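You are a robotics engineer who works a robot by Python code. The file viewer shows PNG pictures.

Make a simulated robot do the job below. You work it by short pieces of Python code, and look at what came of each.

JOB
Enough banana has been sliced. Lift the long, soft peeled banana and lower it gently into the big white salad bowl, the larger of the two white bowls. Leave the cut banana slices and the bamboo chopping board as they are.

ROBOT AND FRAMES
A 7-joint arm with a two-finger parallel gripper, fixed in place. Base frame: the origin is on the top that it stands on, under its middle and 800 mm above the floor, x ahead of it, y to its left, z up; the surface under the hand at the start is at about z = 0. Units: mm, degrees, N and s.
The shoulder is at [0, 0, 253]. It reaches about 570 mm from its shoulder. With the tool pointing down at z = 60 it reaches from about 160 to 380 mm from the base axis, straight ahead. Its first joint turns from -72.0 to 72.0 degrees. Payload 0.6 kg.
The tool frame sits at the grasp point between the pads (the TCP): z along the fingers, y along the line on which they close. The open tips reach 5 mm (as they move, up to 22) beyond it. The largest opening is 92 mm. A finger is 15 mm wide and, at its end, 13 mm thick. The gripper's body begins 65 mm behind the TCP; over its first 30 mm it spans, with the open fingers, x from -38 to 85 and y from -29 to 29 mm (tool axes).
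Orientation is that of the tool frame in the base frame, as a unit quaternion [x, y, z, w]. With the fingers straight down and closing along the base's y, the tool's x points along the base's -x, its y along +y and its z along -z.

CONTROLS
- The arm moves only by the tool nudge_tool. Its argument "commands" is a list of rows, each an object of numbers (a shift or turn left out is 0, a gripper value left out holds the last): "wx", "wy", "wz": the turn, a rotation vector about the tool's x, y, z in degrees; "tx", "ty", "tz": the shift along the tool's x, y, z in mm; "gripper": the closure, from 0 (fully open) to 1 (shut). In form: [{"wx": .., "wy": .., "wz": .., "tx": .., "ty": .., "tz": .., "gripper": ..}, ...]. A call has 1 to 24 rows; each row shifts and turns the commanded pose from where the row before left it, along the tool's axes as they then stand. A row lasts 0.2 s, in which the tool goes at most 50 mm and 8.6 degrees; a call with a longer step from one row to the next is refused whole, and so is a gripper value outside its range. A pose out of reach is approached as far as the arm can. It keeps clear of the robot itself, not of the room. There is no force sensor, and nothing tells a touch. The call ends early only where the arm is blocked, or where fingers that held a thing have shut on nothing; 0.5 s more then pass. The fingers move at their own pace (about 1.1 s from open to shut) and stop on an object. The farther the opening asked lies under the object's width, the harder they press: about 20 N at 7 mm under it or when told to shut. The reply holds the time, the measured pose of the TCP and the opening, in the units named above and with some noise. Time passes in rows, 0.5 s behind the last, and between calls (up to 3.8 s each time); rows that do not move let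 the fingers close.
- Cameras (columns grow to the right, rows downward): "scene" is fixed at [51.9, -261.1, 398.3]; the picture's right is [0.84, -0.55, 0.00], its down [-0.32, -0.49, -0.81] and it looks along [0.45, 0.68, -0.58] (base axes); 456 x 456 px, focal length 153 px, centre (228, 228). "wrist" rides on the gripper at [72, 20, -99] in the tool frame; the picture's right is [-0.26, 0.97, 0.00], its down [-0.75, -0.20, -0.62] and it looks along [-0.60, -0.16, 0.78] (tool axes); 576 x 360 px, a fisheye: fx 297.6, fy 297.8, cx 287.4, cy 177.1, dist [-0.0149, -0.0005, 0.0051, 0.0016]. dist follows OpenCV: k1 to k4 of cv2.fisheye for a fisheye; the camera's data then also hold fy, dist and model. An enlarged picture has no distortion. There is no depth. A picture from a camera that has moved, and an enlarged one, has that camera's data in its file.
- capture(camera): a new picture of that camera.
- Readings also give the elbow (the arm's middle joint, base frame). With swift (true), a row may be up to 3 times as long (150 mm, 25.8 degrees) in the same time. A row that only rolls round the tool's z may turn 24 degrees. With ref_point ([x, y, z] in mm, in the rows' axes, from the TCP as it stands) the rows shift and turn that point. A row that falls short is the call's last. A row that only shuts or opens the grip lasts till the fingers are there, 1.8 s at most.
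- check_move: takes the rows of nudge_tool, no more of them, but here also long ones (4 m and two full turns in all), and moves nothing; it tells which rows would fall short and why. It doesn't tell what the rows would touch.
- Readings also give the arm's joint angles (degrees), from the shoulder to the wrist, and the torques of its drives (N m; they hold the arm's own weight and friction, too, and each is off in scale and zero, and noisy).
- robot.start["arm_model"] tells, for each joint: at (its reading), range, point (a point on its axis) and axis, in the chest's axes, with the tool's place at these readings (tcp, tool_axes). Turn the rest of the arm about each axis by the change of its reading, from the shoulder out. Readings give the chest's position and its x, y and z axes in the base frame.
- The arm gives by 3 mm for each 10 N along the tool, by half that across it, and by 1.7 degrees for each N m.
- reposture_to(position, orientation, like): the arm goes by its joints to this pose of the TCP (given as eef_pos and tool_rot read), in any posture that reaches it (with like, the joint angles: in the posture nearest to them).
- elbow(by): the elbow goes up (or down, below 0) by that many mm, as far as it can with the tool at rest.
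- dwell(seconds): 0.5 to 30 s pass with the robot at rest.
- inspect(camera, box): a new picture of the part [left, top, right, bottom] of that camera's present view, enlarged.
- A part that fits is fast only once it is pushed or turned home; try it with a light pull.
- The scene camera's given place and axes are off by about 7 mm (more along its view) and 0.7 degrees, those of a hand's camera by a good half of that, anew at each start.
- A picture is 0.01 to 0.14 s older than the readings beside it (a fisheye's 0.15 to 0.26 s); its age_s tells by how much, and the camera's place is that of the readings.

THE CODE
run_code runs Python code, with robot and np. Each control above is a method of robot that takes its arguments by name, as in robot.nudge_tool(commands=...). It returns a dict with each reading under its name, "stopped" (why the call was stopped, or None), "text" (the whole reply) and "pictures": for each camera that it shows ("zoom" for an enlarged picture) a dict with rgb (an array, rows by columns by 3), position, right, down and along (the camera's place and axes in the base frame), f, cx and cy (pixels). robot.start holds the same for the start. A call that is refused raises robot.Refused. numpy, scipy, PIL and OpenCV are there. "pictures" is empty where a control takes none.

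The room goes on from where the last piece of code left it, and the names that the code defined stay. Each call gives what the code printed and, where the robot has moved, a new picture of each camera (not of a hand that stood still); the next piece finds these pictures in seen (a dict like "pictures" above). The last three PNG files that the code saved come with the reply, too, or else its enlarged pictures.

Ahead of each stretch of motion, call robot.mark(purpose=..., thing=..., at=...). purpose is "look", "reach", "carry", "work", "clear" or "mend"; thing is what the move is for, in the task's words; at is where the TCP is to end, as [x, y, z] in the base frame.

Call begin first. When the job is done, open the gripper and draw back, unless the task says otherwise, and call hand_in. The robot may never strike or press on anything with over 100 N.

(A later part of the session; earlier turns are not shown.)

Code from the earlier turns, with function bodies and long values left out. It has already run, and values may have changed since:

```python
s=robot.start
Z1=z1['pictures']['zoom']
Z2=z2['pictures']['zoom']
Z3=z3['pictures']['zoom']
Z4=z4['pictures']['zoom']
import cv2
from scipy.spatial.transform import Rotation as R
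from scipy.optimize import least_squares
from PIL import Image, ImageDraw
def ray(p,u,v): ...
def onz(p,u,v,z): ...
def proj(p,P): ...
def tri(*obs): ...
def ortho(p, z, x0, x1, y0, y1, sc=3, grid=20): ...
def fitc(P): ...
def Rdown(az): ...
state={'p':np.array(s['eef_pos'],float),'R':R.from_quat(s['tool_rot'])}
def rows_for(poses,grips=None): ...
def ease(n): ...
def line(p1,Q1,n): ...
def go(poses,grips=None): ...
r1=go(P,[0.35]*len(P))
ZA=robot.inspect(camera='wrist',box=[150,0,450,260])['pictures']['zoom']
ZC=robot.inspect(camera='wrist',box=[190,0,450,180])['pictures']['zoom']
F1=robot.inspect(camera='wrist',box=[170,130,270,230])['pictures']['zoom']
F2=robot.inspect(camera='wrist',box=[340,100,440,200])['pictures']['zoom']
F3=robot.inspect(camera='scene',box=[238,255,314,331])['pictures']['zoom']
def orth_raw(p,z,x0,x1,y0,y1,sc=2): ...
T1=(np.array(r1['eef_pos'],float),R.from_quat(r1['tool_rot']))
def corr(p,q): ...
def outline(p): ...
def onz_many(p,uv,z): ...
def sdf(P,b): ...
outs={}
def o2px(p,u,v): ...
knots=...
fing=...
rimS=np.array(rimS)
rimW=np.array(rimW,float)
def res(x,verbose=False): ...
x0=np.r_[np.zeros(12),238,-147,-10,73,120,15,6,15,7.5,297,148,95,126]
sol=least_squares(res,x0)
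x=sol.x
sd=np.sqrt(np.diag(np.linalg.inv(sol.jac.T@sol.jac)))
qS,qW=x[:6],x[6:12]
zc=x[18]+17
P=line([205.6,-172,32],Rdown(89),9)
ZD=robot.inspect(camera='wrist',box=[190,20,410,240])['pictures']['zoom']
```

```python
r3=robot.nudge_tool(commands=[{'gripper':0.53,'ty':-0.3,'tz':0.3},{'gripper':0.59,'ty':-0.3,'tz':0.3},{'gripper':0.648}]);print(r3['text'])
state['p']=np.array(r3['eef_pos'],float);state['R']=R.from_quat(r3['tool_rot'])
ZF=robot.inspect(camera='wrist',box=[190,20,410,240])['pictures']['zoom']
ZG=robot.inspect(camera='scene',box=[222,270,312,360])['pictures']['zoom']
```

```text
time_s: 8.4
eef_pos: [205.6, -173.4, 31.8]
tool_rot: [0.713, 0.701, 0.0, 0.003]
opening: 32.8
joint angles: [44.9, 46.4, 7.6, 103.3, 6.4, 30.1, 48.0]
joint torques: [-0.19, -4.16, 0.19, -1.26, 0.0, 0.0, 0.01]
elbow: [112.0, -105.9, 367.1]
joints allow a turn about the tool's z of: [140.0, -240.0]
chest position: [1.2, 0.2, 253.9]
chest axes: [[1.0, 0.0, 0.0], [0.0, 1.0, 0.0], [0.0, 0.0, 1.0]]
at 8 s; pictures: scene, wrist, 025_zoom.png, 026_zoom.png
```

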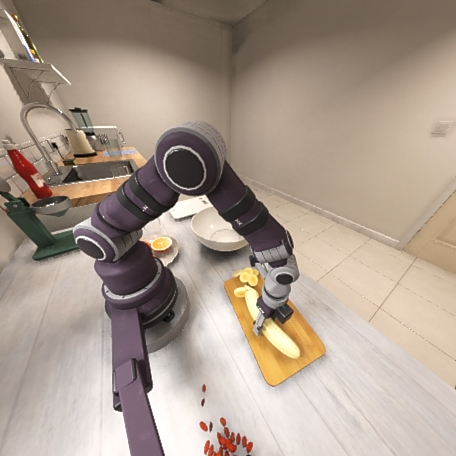

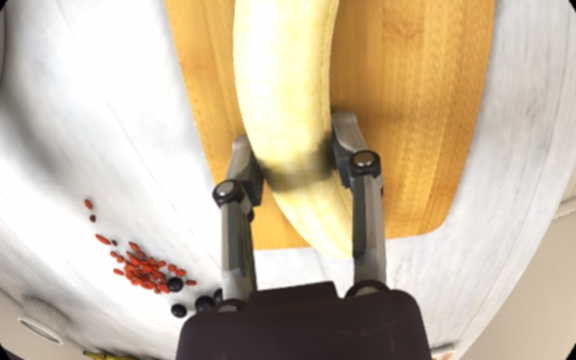

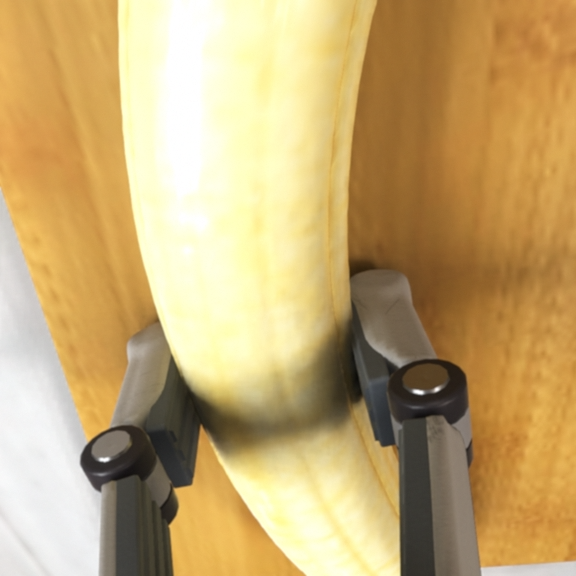

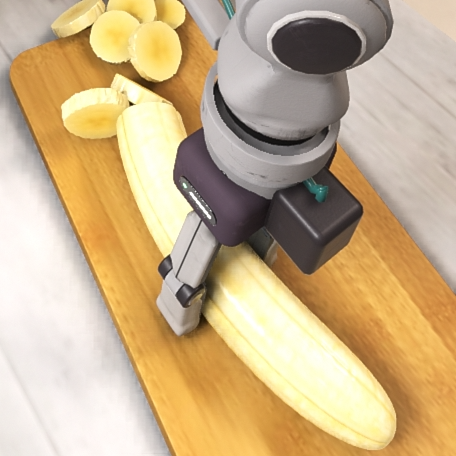

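```python
robot.mark(purpose='carry',thing='peeled banana',at=[203,-180,72])
p0=state['p'].copy();Q=state['R']
P=[(p0+np.array(d),Q) for d in [(-.4,-1,1.2),(-1.2,-3,4),(-2,-5,9),(-2.5,-6.3,16),(-2.6,-6.6,25),(-2.6,-6.6,34),(-2.6,-6.6,40)]]
r4=go(P)
ZH=robot.inspect(camera='wrist',box=[150,0,450,280])['pictures']['zoom']
ZI=robot.inspect(camera='scene',box=[210,250,340,390])['pictures']['zoom']
```

```text
time_s: 10.2
eef_pos: [202.4, -179.0, 72.6]
tool_rot: [0.713, 0.701, 0.0, 0.003]
opening: 33.2
joint angles: [46.1, 37.6, 7.3, 103.9, 5.8, 38.3, 47.0]
joint torques: [-0.08, -4.95, 0.25, -1.89, -0.07, 0.04, -0.02]
elbow: [95.5, -93.8, 390.3]
joints allow a turn about the tool's z of: [140.0, -240.0]
chest position: [1.2, 0.2, 253.9]
chest axes: [[1.0, 0.0, 0.0], [0.0, 1.0, 0.0], [0.0, 0.0, 1.0]]
at 10 s; pictures: scene, wrist, 029_zoom.png, 030_zoom.png
```

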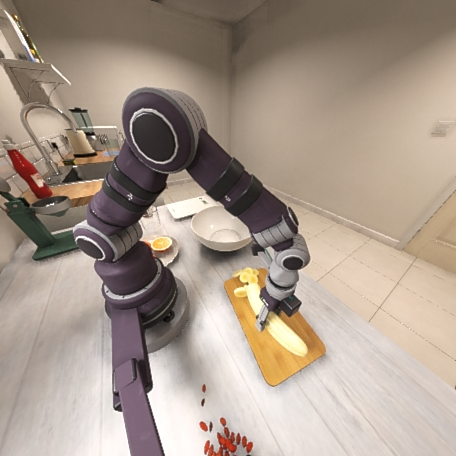

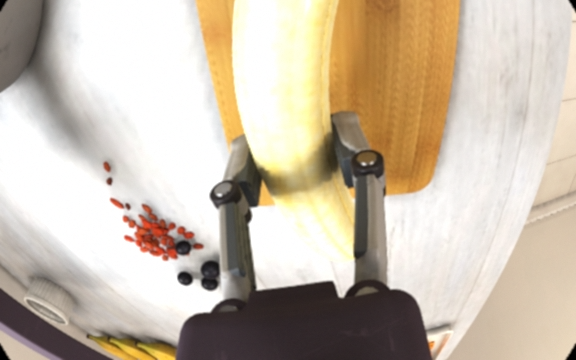

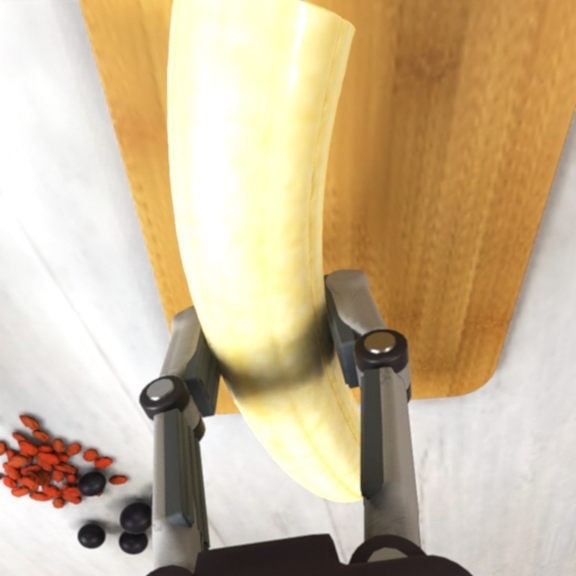

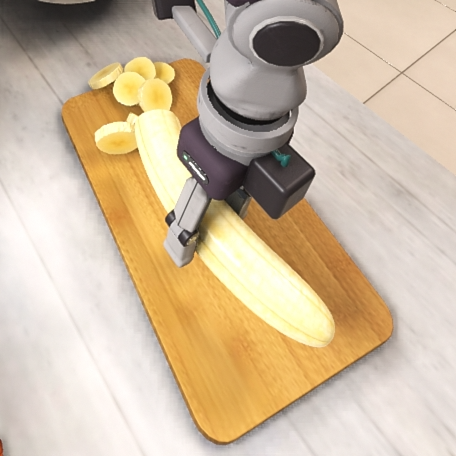

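```python
ZJ=robot.inspect(camera='scene',box=[187,190,263,266])['pictures']['zoom']
Image.fromarray(ZJ['rgb']).resize((912,912),Image.BICUBIC).save('a.png')
ortho(corr(Z4,qW),8,220,380,64,224,5,10).save('b.png')
ortho(corr(ZJ,qS),8,220,380,64,224,5,10).save('c.png')
Wn=robot.capture(camera='wrist')['pictures']['wrist']
print(onz(corr(Wn,qW),20,315,40),onz(corr(Wn,qW),62,338,40))
```

```text
[-485.88 -417.89   40.  ] [-427.15 -513.01   40.  ]
at 10 s; pictures: a.png, b.png, c.png
```

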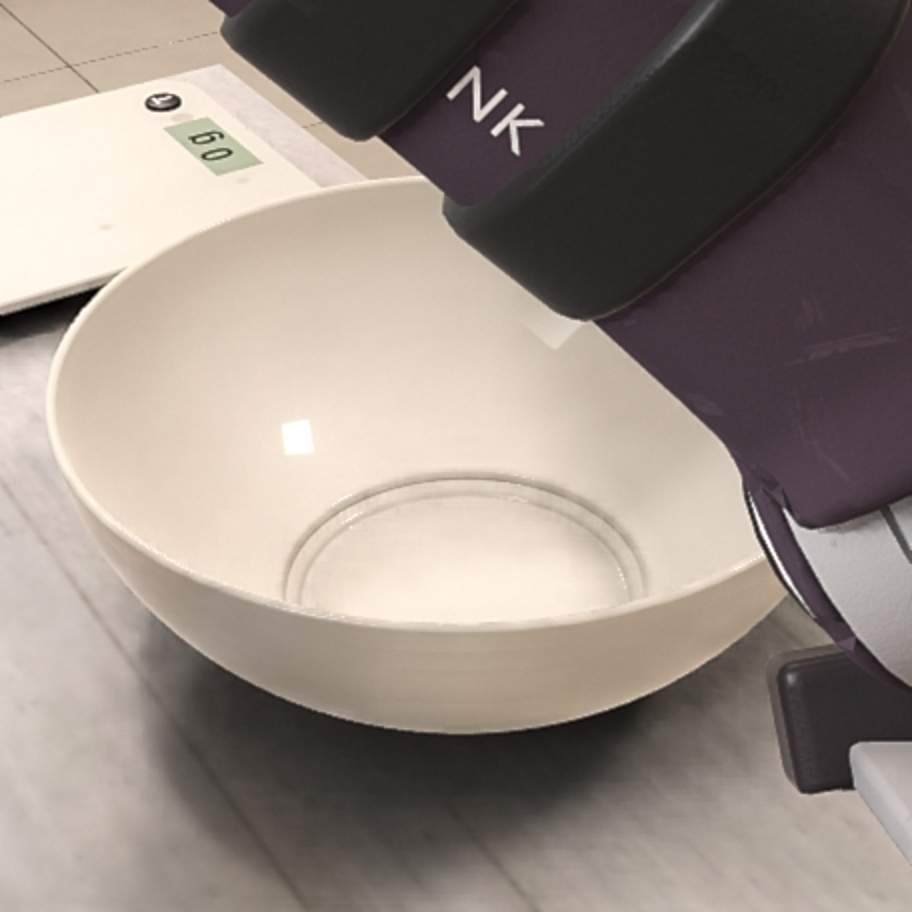

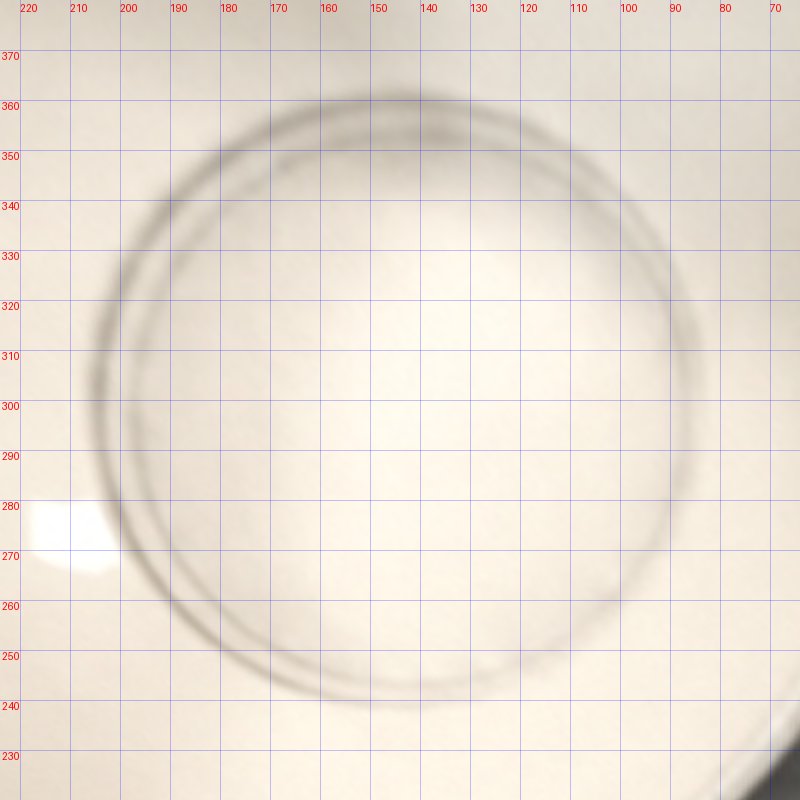

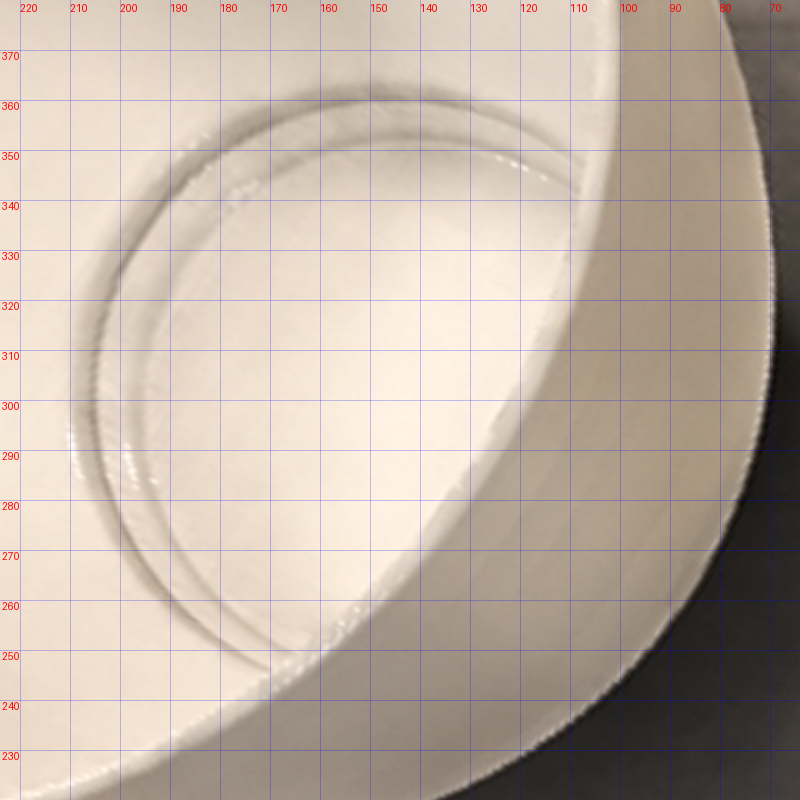

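```python
sil=np.array([(75,505),(110,565),(160,627),(230,677),(300,708),(380,728),(460,735),(550,727),(640,700),(720,653),(775,607)])/2
ZJc=corr(ZJ,qS);C=np.array([299.6,143.8])
for z in range(10,100,10):
    print(z,np.round([np.hypot(*(onz(ZJc,u,v,z)[:2]-C)) for u,v in sil]))
from scipy.interpolate import CubicSpline
QB=Rdown(148)
tgt=np.r_[C,0]-QB.apply([0,8,0]);print(tgt)
way=np.array([state['p'],[212,-168,125],[250,-95,165],[282,10,172],[294,105,160],[tgt[0],tgt[1],120]])
d=np.r_[0,np.cumsum(np.linalg.norm(np.diff(way,axis=0),axis=1))];cs=CubicSpline(d/d[-1],way,bc_type='natural')
w=(state['R'].inv()*QB).as_rotvec()
P=[(cs(e),state['R']*R.from_rotvec(w*e)) for e in ease(24)]
for p,Q in P:
    ends=p+Q.apply([[80,4,26],[63,34,26],[-80,11,26]]);print(p.round(),np.hypot(*(ends[:,:2]-C).T).round())
print(robot.check_move(commands=rows_for(P+[([tgt[0],tgt[1],40],QB)][:0]))['text'])
```

```text
10 [144. 119. 100.  86.  78.  74.  72.  74.  79.  89. 102.]
20 [136. 116. 101.  91.  86.  83.  83.  84.  86.  92. 102.]
30 [131. 114. 103.  97.  94.  93.  93.  93.  94.  97. 103.]
40 [126. 113. 106. 104. 103. 103. 103. 103. 103. 103. 106.]
50 [122. 114. 111. 111. 112. 113. 114. 113. 112. 109. 110.]
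60 [121. 116. 117. 119. 121. 123. 124. 124. 121. 117. 115.]
70 [120. 119. 123. 128. 131. 133. 135. 134. 131. 125. 121.]
80 [122. 124. 131. 137. 141. 144. 145. 144. 140. 133. 128.]
90 [125. 130. 139. 146. 151. 154. 155. 154. 150. 142. 136.]
[295.36 137.02   0.  ]
[ 203. -179.   75.] [260. 267. 412.]
[ 203. -178.   81.] [259. 266. 411.]
[ 205. -177.   91.] [258. 265. 409.]
[ 207. -175.  103.] [257. 262. 406.]
[ 210. -171.  117.] [253. 257. 400.]
[ 215. -164.  131.] [246. 248. 390.]
[ 222. -151.  144.] [233. 233. 375.]
[ 231. -134.  154.] [216. 214. 354.]
[ 242. -112.  161.] [195. 191. 330.]
[252. -89. 166.] [173. 167. 304.]
[262. -66. 169.] [152. 143. 278.]
[269. -43. 170.] [131. 119. 252.]
[276. -19. 171.] [112.  96. 226.]
[281.   6. 172.] [ 94.  72. 200.]
[286.  31. 173.] [ 78.  51. 174.]
[289.  55. 173.] [ 67.  34. 149.]
[292.  77. 171.] [ 63.  30. 128.]
[293.  95. 166.] [ 64.  36. 111.]
[294. 109. 156.] [68. 46. 99.]
[295. 120. 146.] [72. 54. 91.]
[295. 127. 135.] [75. 60. 86.]
[295. 133. 127.] [78. 64. 82.]
[295. 136. 122.] [80. 67. 81.]
[295. 137. 120.] [80. 68. 80.]
every row is in reach
at 10 s; pictures: scene, wrist
```

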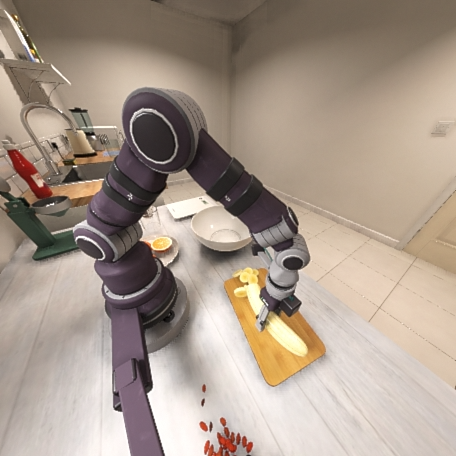

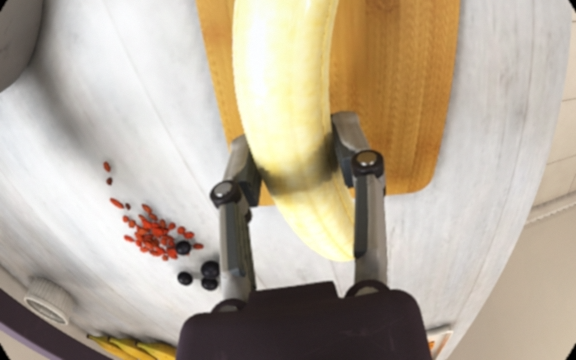

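```python
robot.mark(purpose='carry',thing='peeled banana',at=[295,137,120])
r5=go(P)
ZK=robot.inspect(camera='wrist',box=[100,0,480,300])['pictures']['zoom']
ZL=robot.inspect(camera='scene',box=[182,175,268,261])['pictures']['zoom']
```

```text
time_s: 15.4
eef_pos: [296.2, 133.7, 120.5]
tool_rot: [0.278, 0.961, 0.004, 0.001]
opening: 33.2
joint angles: [-18.0, 45.0, 16.0, 73.3, 22.7, 60.6, 41.4]
joint torques: [0.16, -5.92, 0.61, -2.38, -0.15, 0.06, -0.03]
elbow: [140.2, 52.9, 372.6]
joints allow a turn about the tool's z of: [170.0, -290.0]
chest position: [1.2, 0.2, 253.9]
chest axes: [[1.0, 0.0, 0.0], [0.0, 1.0, 0.0], [0.0, 0.0, 1.0]]
at 15 s; pictures: scene, wrist, 037_zoom.png, 038_zoom.png
```

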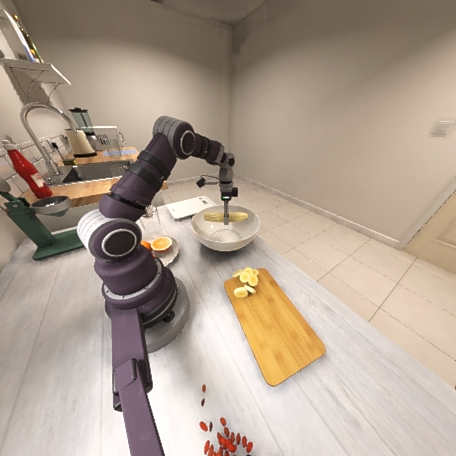

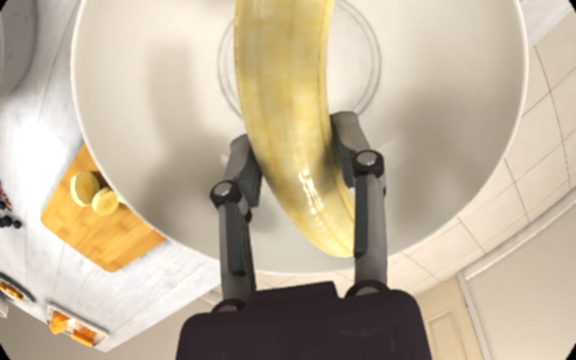

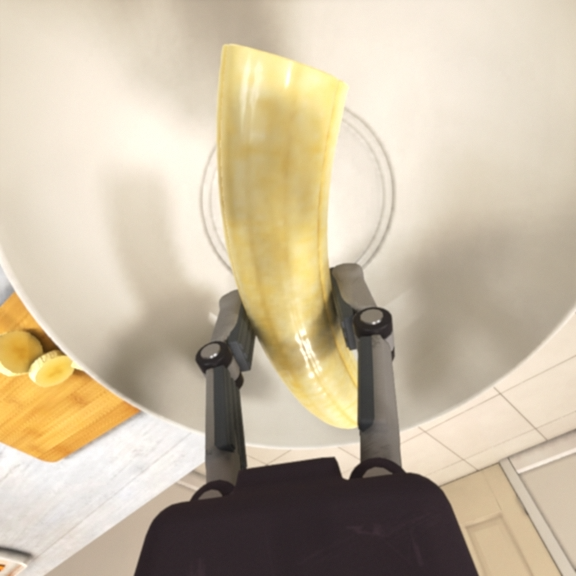

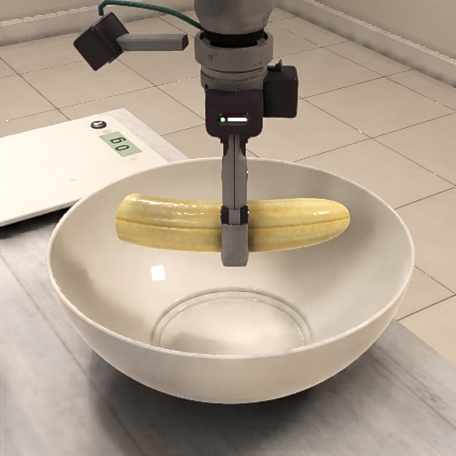

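```python
ZKc=corr(ZK,qW)
ring=[(201,200),(206,168),(214,150),(207,240),(228,270),(346,107),(372,130),(390,165),(395,195),(387,236),(366,263)]
rim=[(0,245),(22,297),(75,367),(140,411),(200,434),(290,447),(410,426),(480,394),(540,345),(575,305)]
for z in (4,8,12,16):print(z,fitc(np.array([onz(ZKc,u,v,z) for u,v in ring])))
for z in (92,96,100):print(z,fitc(np.array([onz(ZKc,u,v,z) for u,v in rim])))
ZLc=corr(ZL,qS)
def tool_pt(p,u,v,ty):
    o,d=ray(p,u,v);o=state['R'].inv().apply(o-state['p']);d=state['R'].inv().apply(d);return o+d*(ty-o[1])/d[1]
print(tool_pt(ZLc,116,228,4),tool_pt(ZLc,351,216,12),tool_pt(ZLc,234,266,-29))
```

```text
4 (array([300.54, 140.61,  62.39]), np.float64(0.67))
8 (array([299.5 , 141.42,  61.23]), np.float64(0.66))
12 (array([298.47, 142.22,  60.08]), np.float64(0.65))
16 (array([297.43, 143.03,  58.92]), np.float64(0.64))
92 (array([301.23, 138.84, 128.2 ]), np.float64(1.49))
96 (array([299.45, 140.25, 124.19]), np.float64(1.44))
100 (array([297.68, 141.67, 120.17]), np.float64(1.39))
[79.54  4.   10.65] [-79.45  12.     6.86] [  0.19 -29.    19.36]
at 15 s; pictures: none, as the robot has not moved
```

```python
robot.mark(purpose='carry',thing='peeled banana',at=[297,134,40])
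p0=state['p'].copy();p1=np.array([296.9,133.8,40.5]);Q=state['R']
P=[(p0+(p1-p0)*e,Q) for e in [.03,.11,.23,.37,.51,.64,.75,.84,.9,.945,.98,1]]
r6=go(P)
ZM=robot.inspect(camera='wrist',box=[100,0,480,300])['pictures']['zoom']
ZN=robot.inspect(camera='scene',box=[182,175,268,261])['pictures']['zoom']
```

```text
time_s: 18.2
eef_pos: [298.1, 135.9, 40.3]
tool_rot: [0.276, 0.961, 0.004, 0.0]
opening: 33.2
joint angles: [-17.1, 58.5, 16.7, 74.6, 20.2, 45.9, 43.3]
joint torques: [-0.14, -4.63, 0.81, -1.62, -0.21, -0.13, 0.01]
elbow: [164.0, 57.7, 335.6]
joints allow a turn about the tool's z of: [170.0, -280.0]
chest position: [1.2, 0.2, 253.9]
chest axes: [[1.0, 0.0, 0.0], [0.0, 1.0, 0.0], [0.0, 0.0, 1.0]]
at 18 s; pictures: scene, wrist, 041_zoom.png, 042_zoom.png
```

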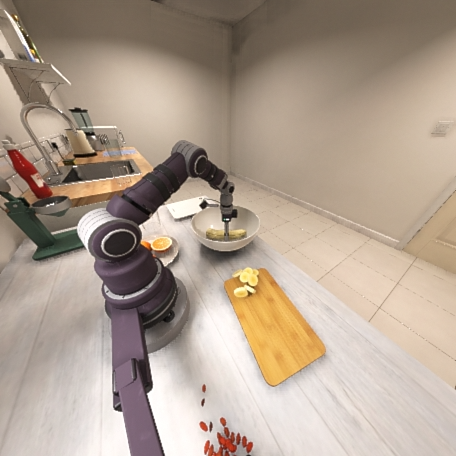

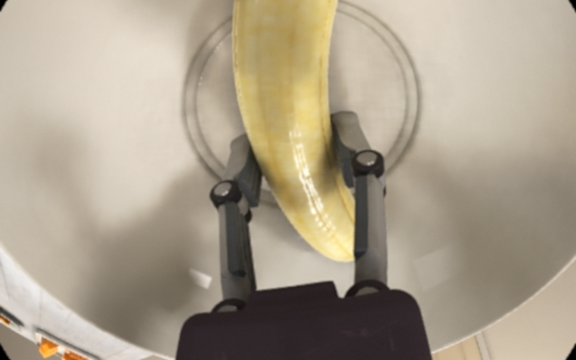

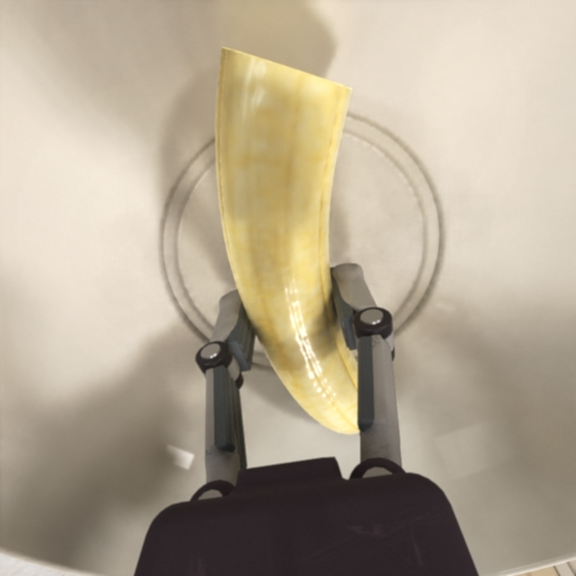

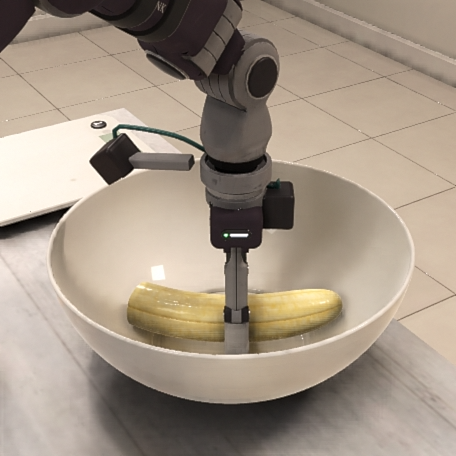

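```python
robot.mark(purpose='clear',thing='peeled banana',at=[298,136,39])
r7=robot.nudge_tool(commands=[{'gripper':0.61,'tz':0.7},{'gripper':0.57,'tz':0.7},{'gripper':0.52},{'gripper':0.45},{'gripper':0.33}]);print(r7['text'])
state['p']=np.array(r7['eef_pos'],float);state['R']=R.from_quat(r7['tool_rot'])
ZO=robot.inspect(camera='wrist',box=[100,0,480,300])['pictures']['zoom']
ZP=robot.inspect(camera='scene',box=[182,175,268,261])['pictures']['zoom']
```

```text
time_s: 19.7
eef_pos: [298.3, 135.3, 37.6]
tool_rot: [0.276, 0.961, 0.002, -0.001]
opening: 61.5
joint angles: [-17.3, 59.0, 16.5, 74.0, 20.3, 46.1, 43.2]
joint torques: [-0.15, -5.24, 0.57, -1.73, -0.04, -0.03, 0.0]
elbow: [163.0, 60.2, 331.1]
joints allow a turn about the tool's z of: [170.0, -280.0]
chest position: [1.2, 0.2, 253.9]
chest axes: [[1.0, 0.0, 0.0], [0.0, 1.0, 0.0], [0.0, 0.0, 1.0]]
at 20 s; pictures: scene, wrist, 045_zoom.png, 046_zoom.png
```

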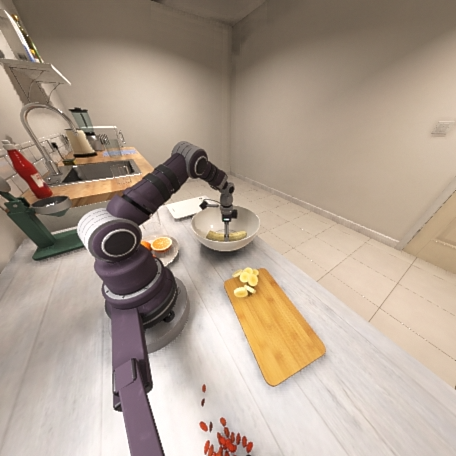

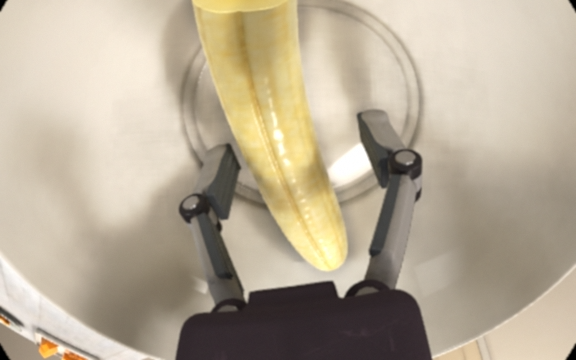

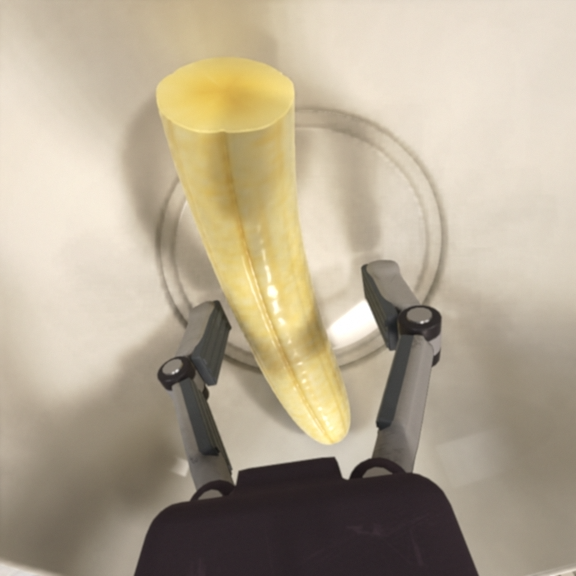

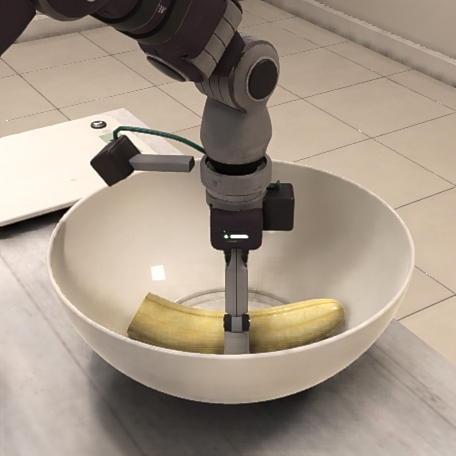

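```python
robot.mark(purpose='clear',thing='peeled banana',at=[295,132,215])
p0=state['p'].copy();p1=np.array([295,132,215.]);Q=state['R']
es=[.005,.02,.05,.11,.2,.33,.48,.64,.79,.9,.97,1]
P=[(p0+(p1-p0)*e,Q) for e in es]
r8=go(P,[.25,.16,.08,0]+[0]*8)
ZQ=robot.inspect(camera='wrist',box=[170,0,430,170])['pictures']['zoom']
ZR=robot.inspect(camera='scene',box=[182,175,268,261])['pictures']['zoom']
ZS=robot.inspect(camera='scene',box=[210,250,340,390])['pictures']['zoom']
```

```text
time_s: 23.0
eef_pos: [294.6, 132.2, 217.1]
tool_rot: [0.276, 0.961, 0.003, -0.001]
opening: 92.1
joint angles: [-25.8, 37.5, 3.0, 56.0, 23.3, 86.0, 37.0]
joint torques: [-0.1, -4.59, -0.25, -2.18, -0.11, 0.04, -0.02]
elbow: [120.2, 58.2, 389.9]
joints allow a turn about the tool's z of: [180.0, -300.0]
chest position: [1.2, 0.2, 253.9]
chest axes: [[1.0, 0.0, 0.0], [0.0, 1.0, 0.0], [0.0, 0.0, 1.0]]
at 23 s; pictures: scene, wrist, 049_zoom.png, 050_zoom.png, 051_zoom.png
```

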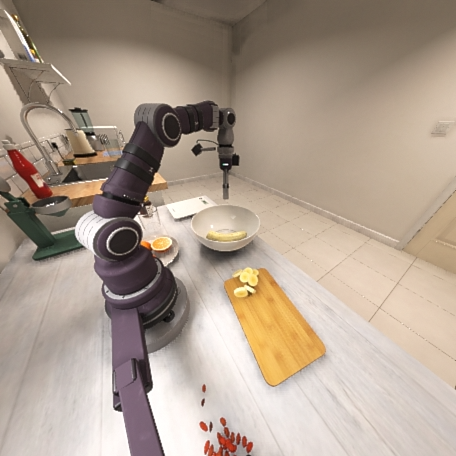

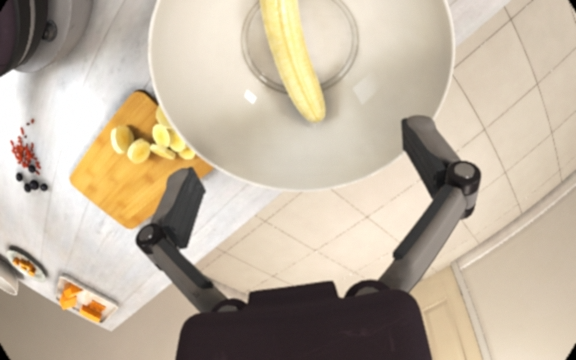

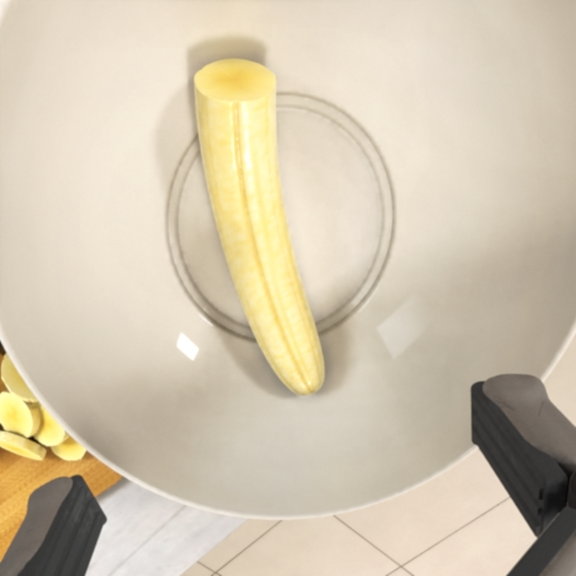

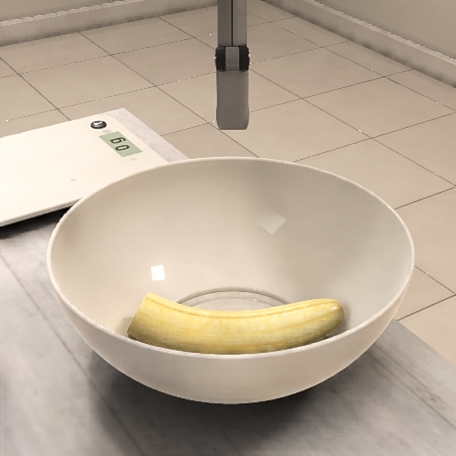

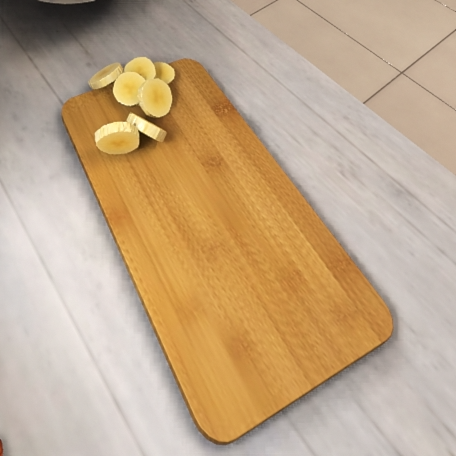

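```python
Wf=robot.capture(camera='wrist')['pictures']['wrist']
Image.fromarray(Wf['rgb'][230:330,0:130]).resize((1040,800),Image.BICUBIC).save('a.png')
try:
    ZT=robot.inspect(camera='wrist',box=[0,240,30,320])['pictures']['zoom']
    Image.fromarray(ZT['rgb']).save('b.png');print({a:b for a,b in ZT.items() if a!='rgb'})
except Exception as e:print(e)
```

```text
{'position': array([244.4, 185.5, 316.5]), 'right': array([0.73, 0.68, 0.01]), 'down': array([ 0.53, -0.58,  0.62]), 'along': array([ 0.43, -0.46, -0.78]), 'f': 1054.1, 'cx': 1826.4, 'cy': -314.4, 'age_s': 0.221}
at 23 s; pictures: a.png, b.png
```

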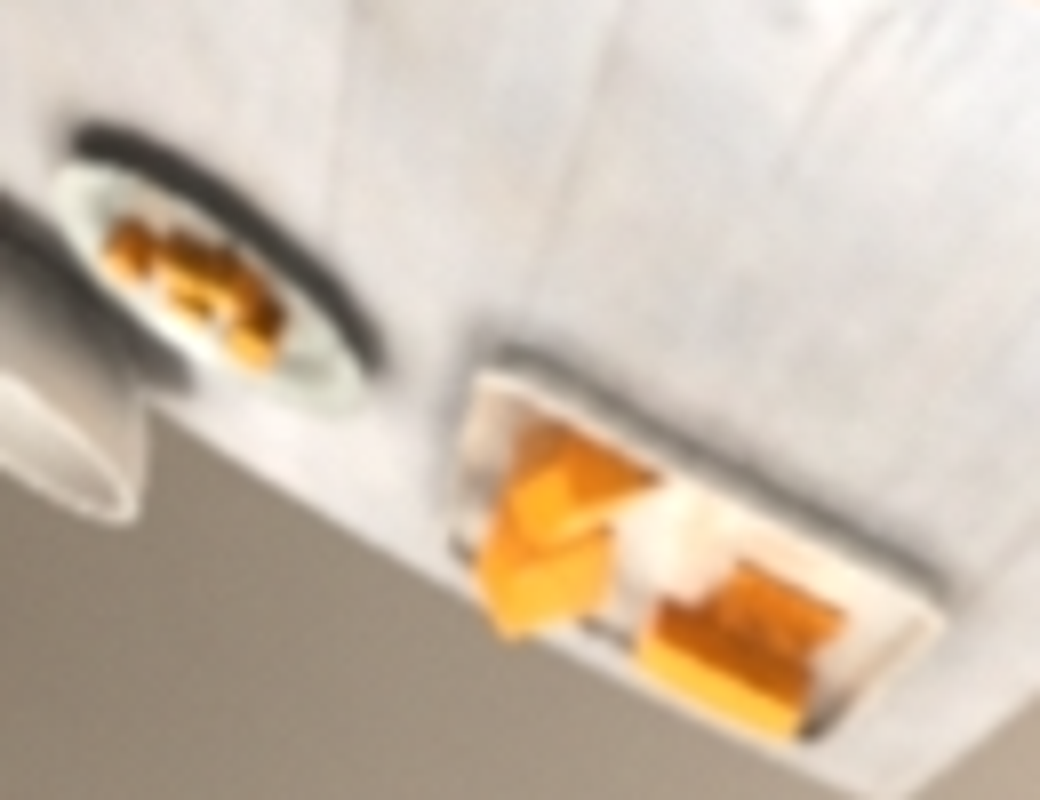

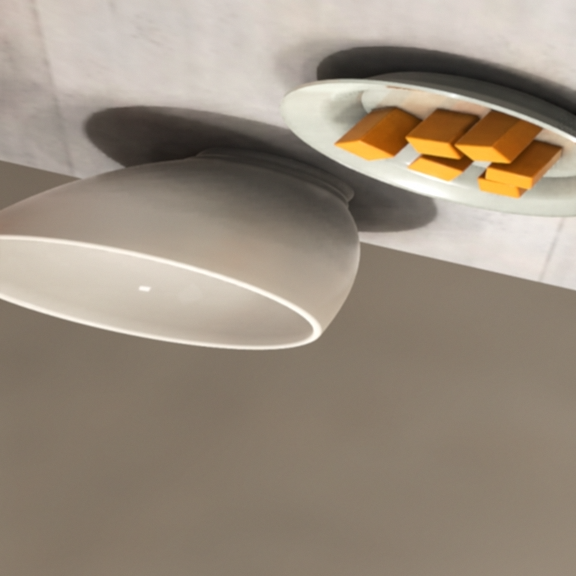

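```python
ZTc=corr(ZT,qW)
print(onz(ZTc,202,152,2),onz(ZTc,354,193,2))
rim2=[(0,237),(70,241),(170,262),(260,291),(320,332),(260,349),(170,341),(70,320),(0,297)]
for z in (60,75,90,105):print(z,fitc(np.array([onz(ZTc,u,v,z) for u,v in rim2])))
```

```text
[ -46.73 -883.36    2.  ] [  19.04 -890.96    2.  ]
60 (array([ -23.69, -930.04,   75.01]), np.float64(0.83))
75 (array([  -8.15, -865.11,   70.62]), np.float64(0.78))
90 (array([   7.39, -800.19,   66.24]), np.float64(0.73))
105 (array([  22.93, -735.26,   61.85]), np.float64(0.69))
at 23 s; pictures: none, as the robot has not moved
```

Request:
hand_in()

```text
Handed in.
```

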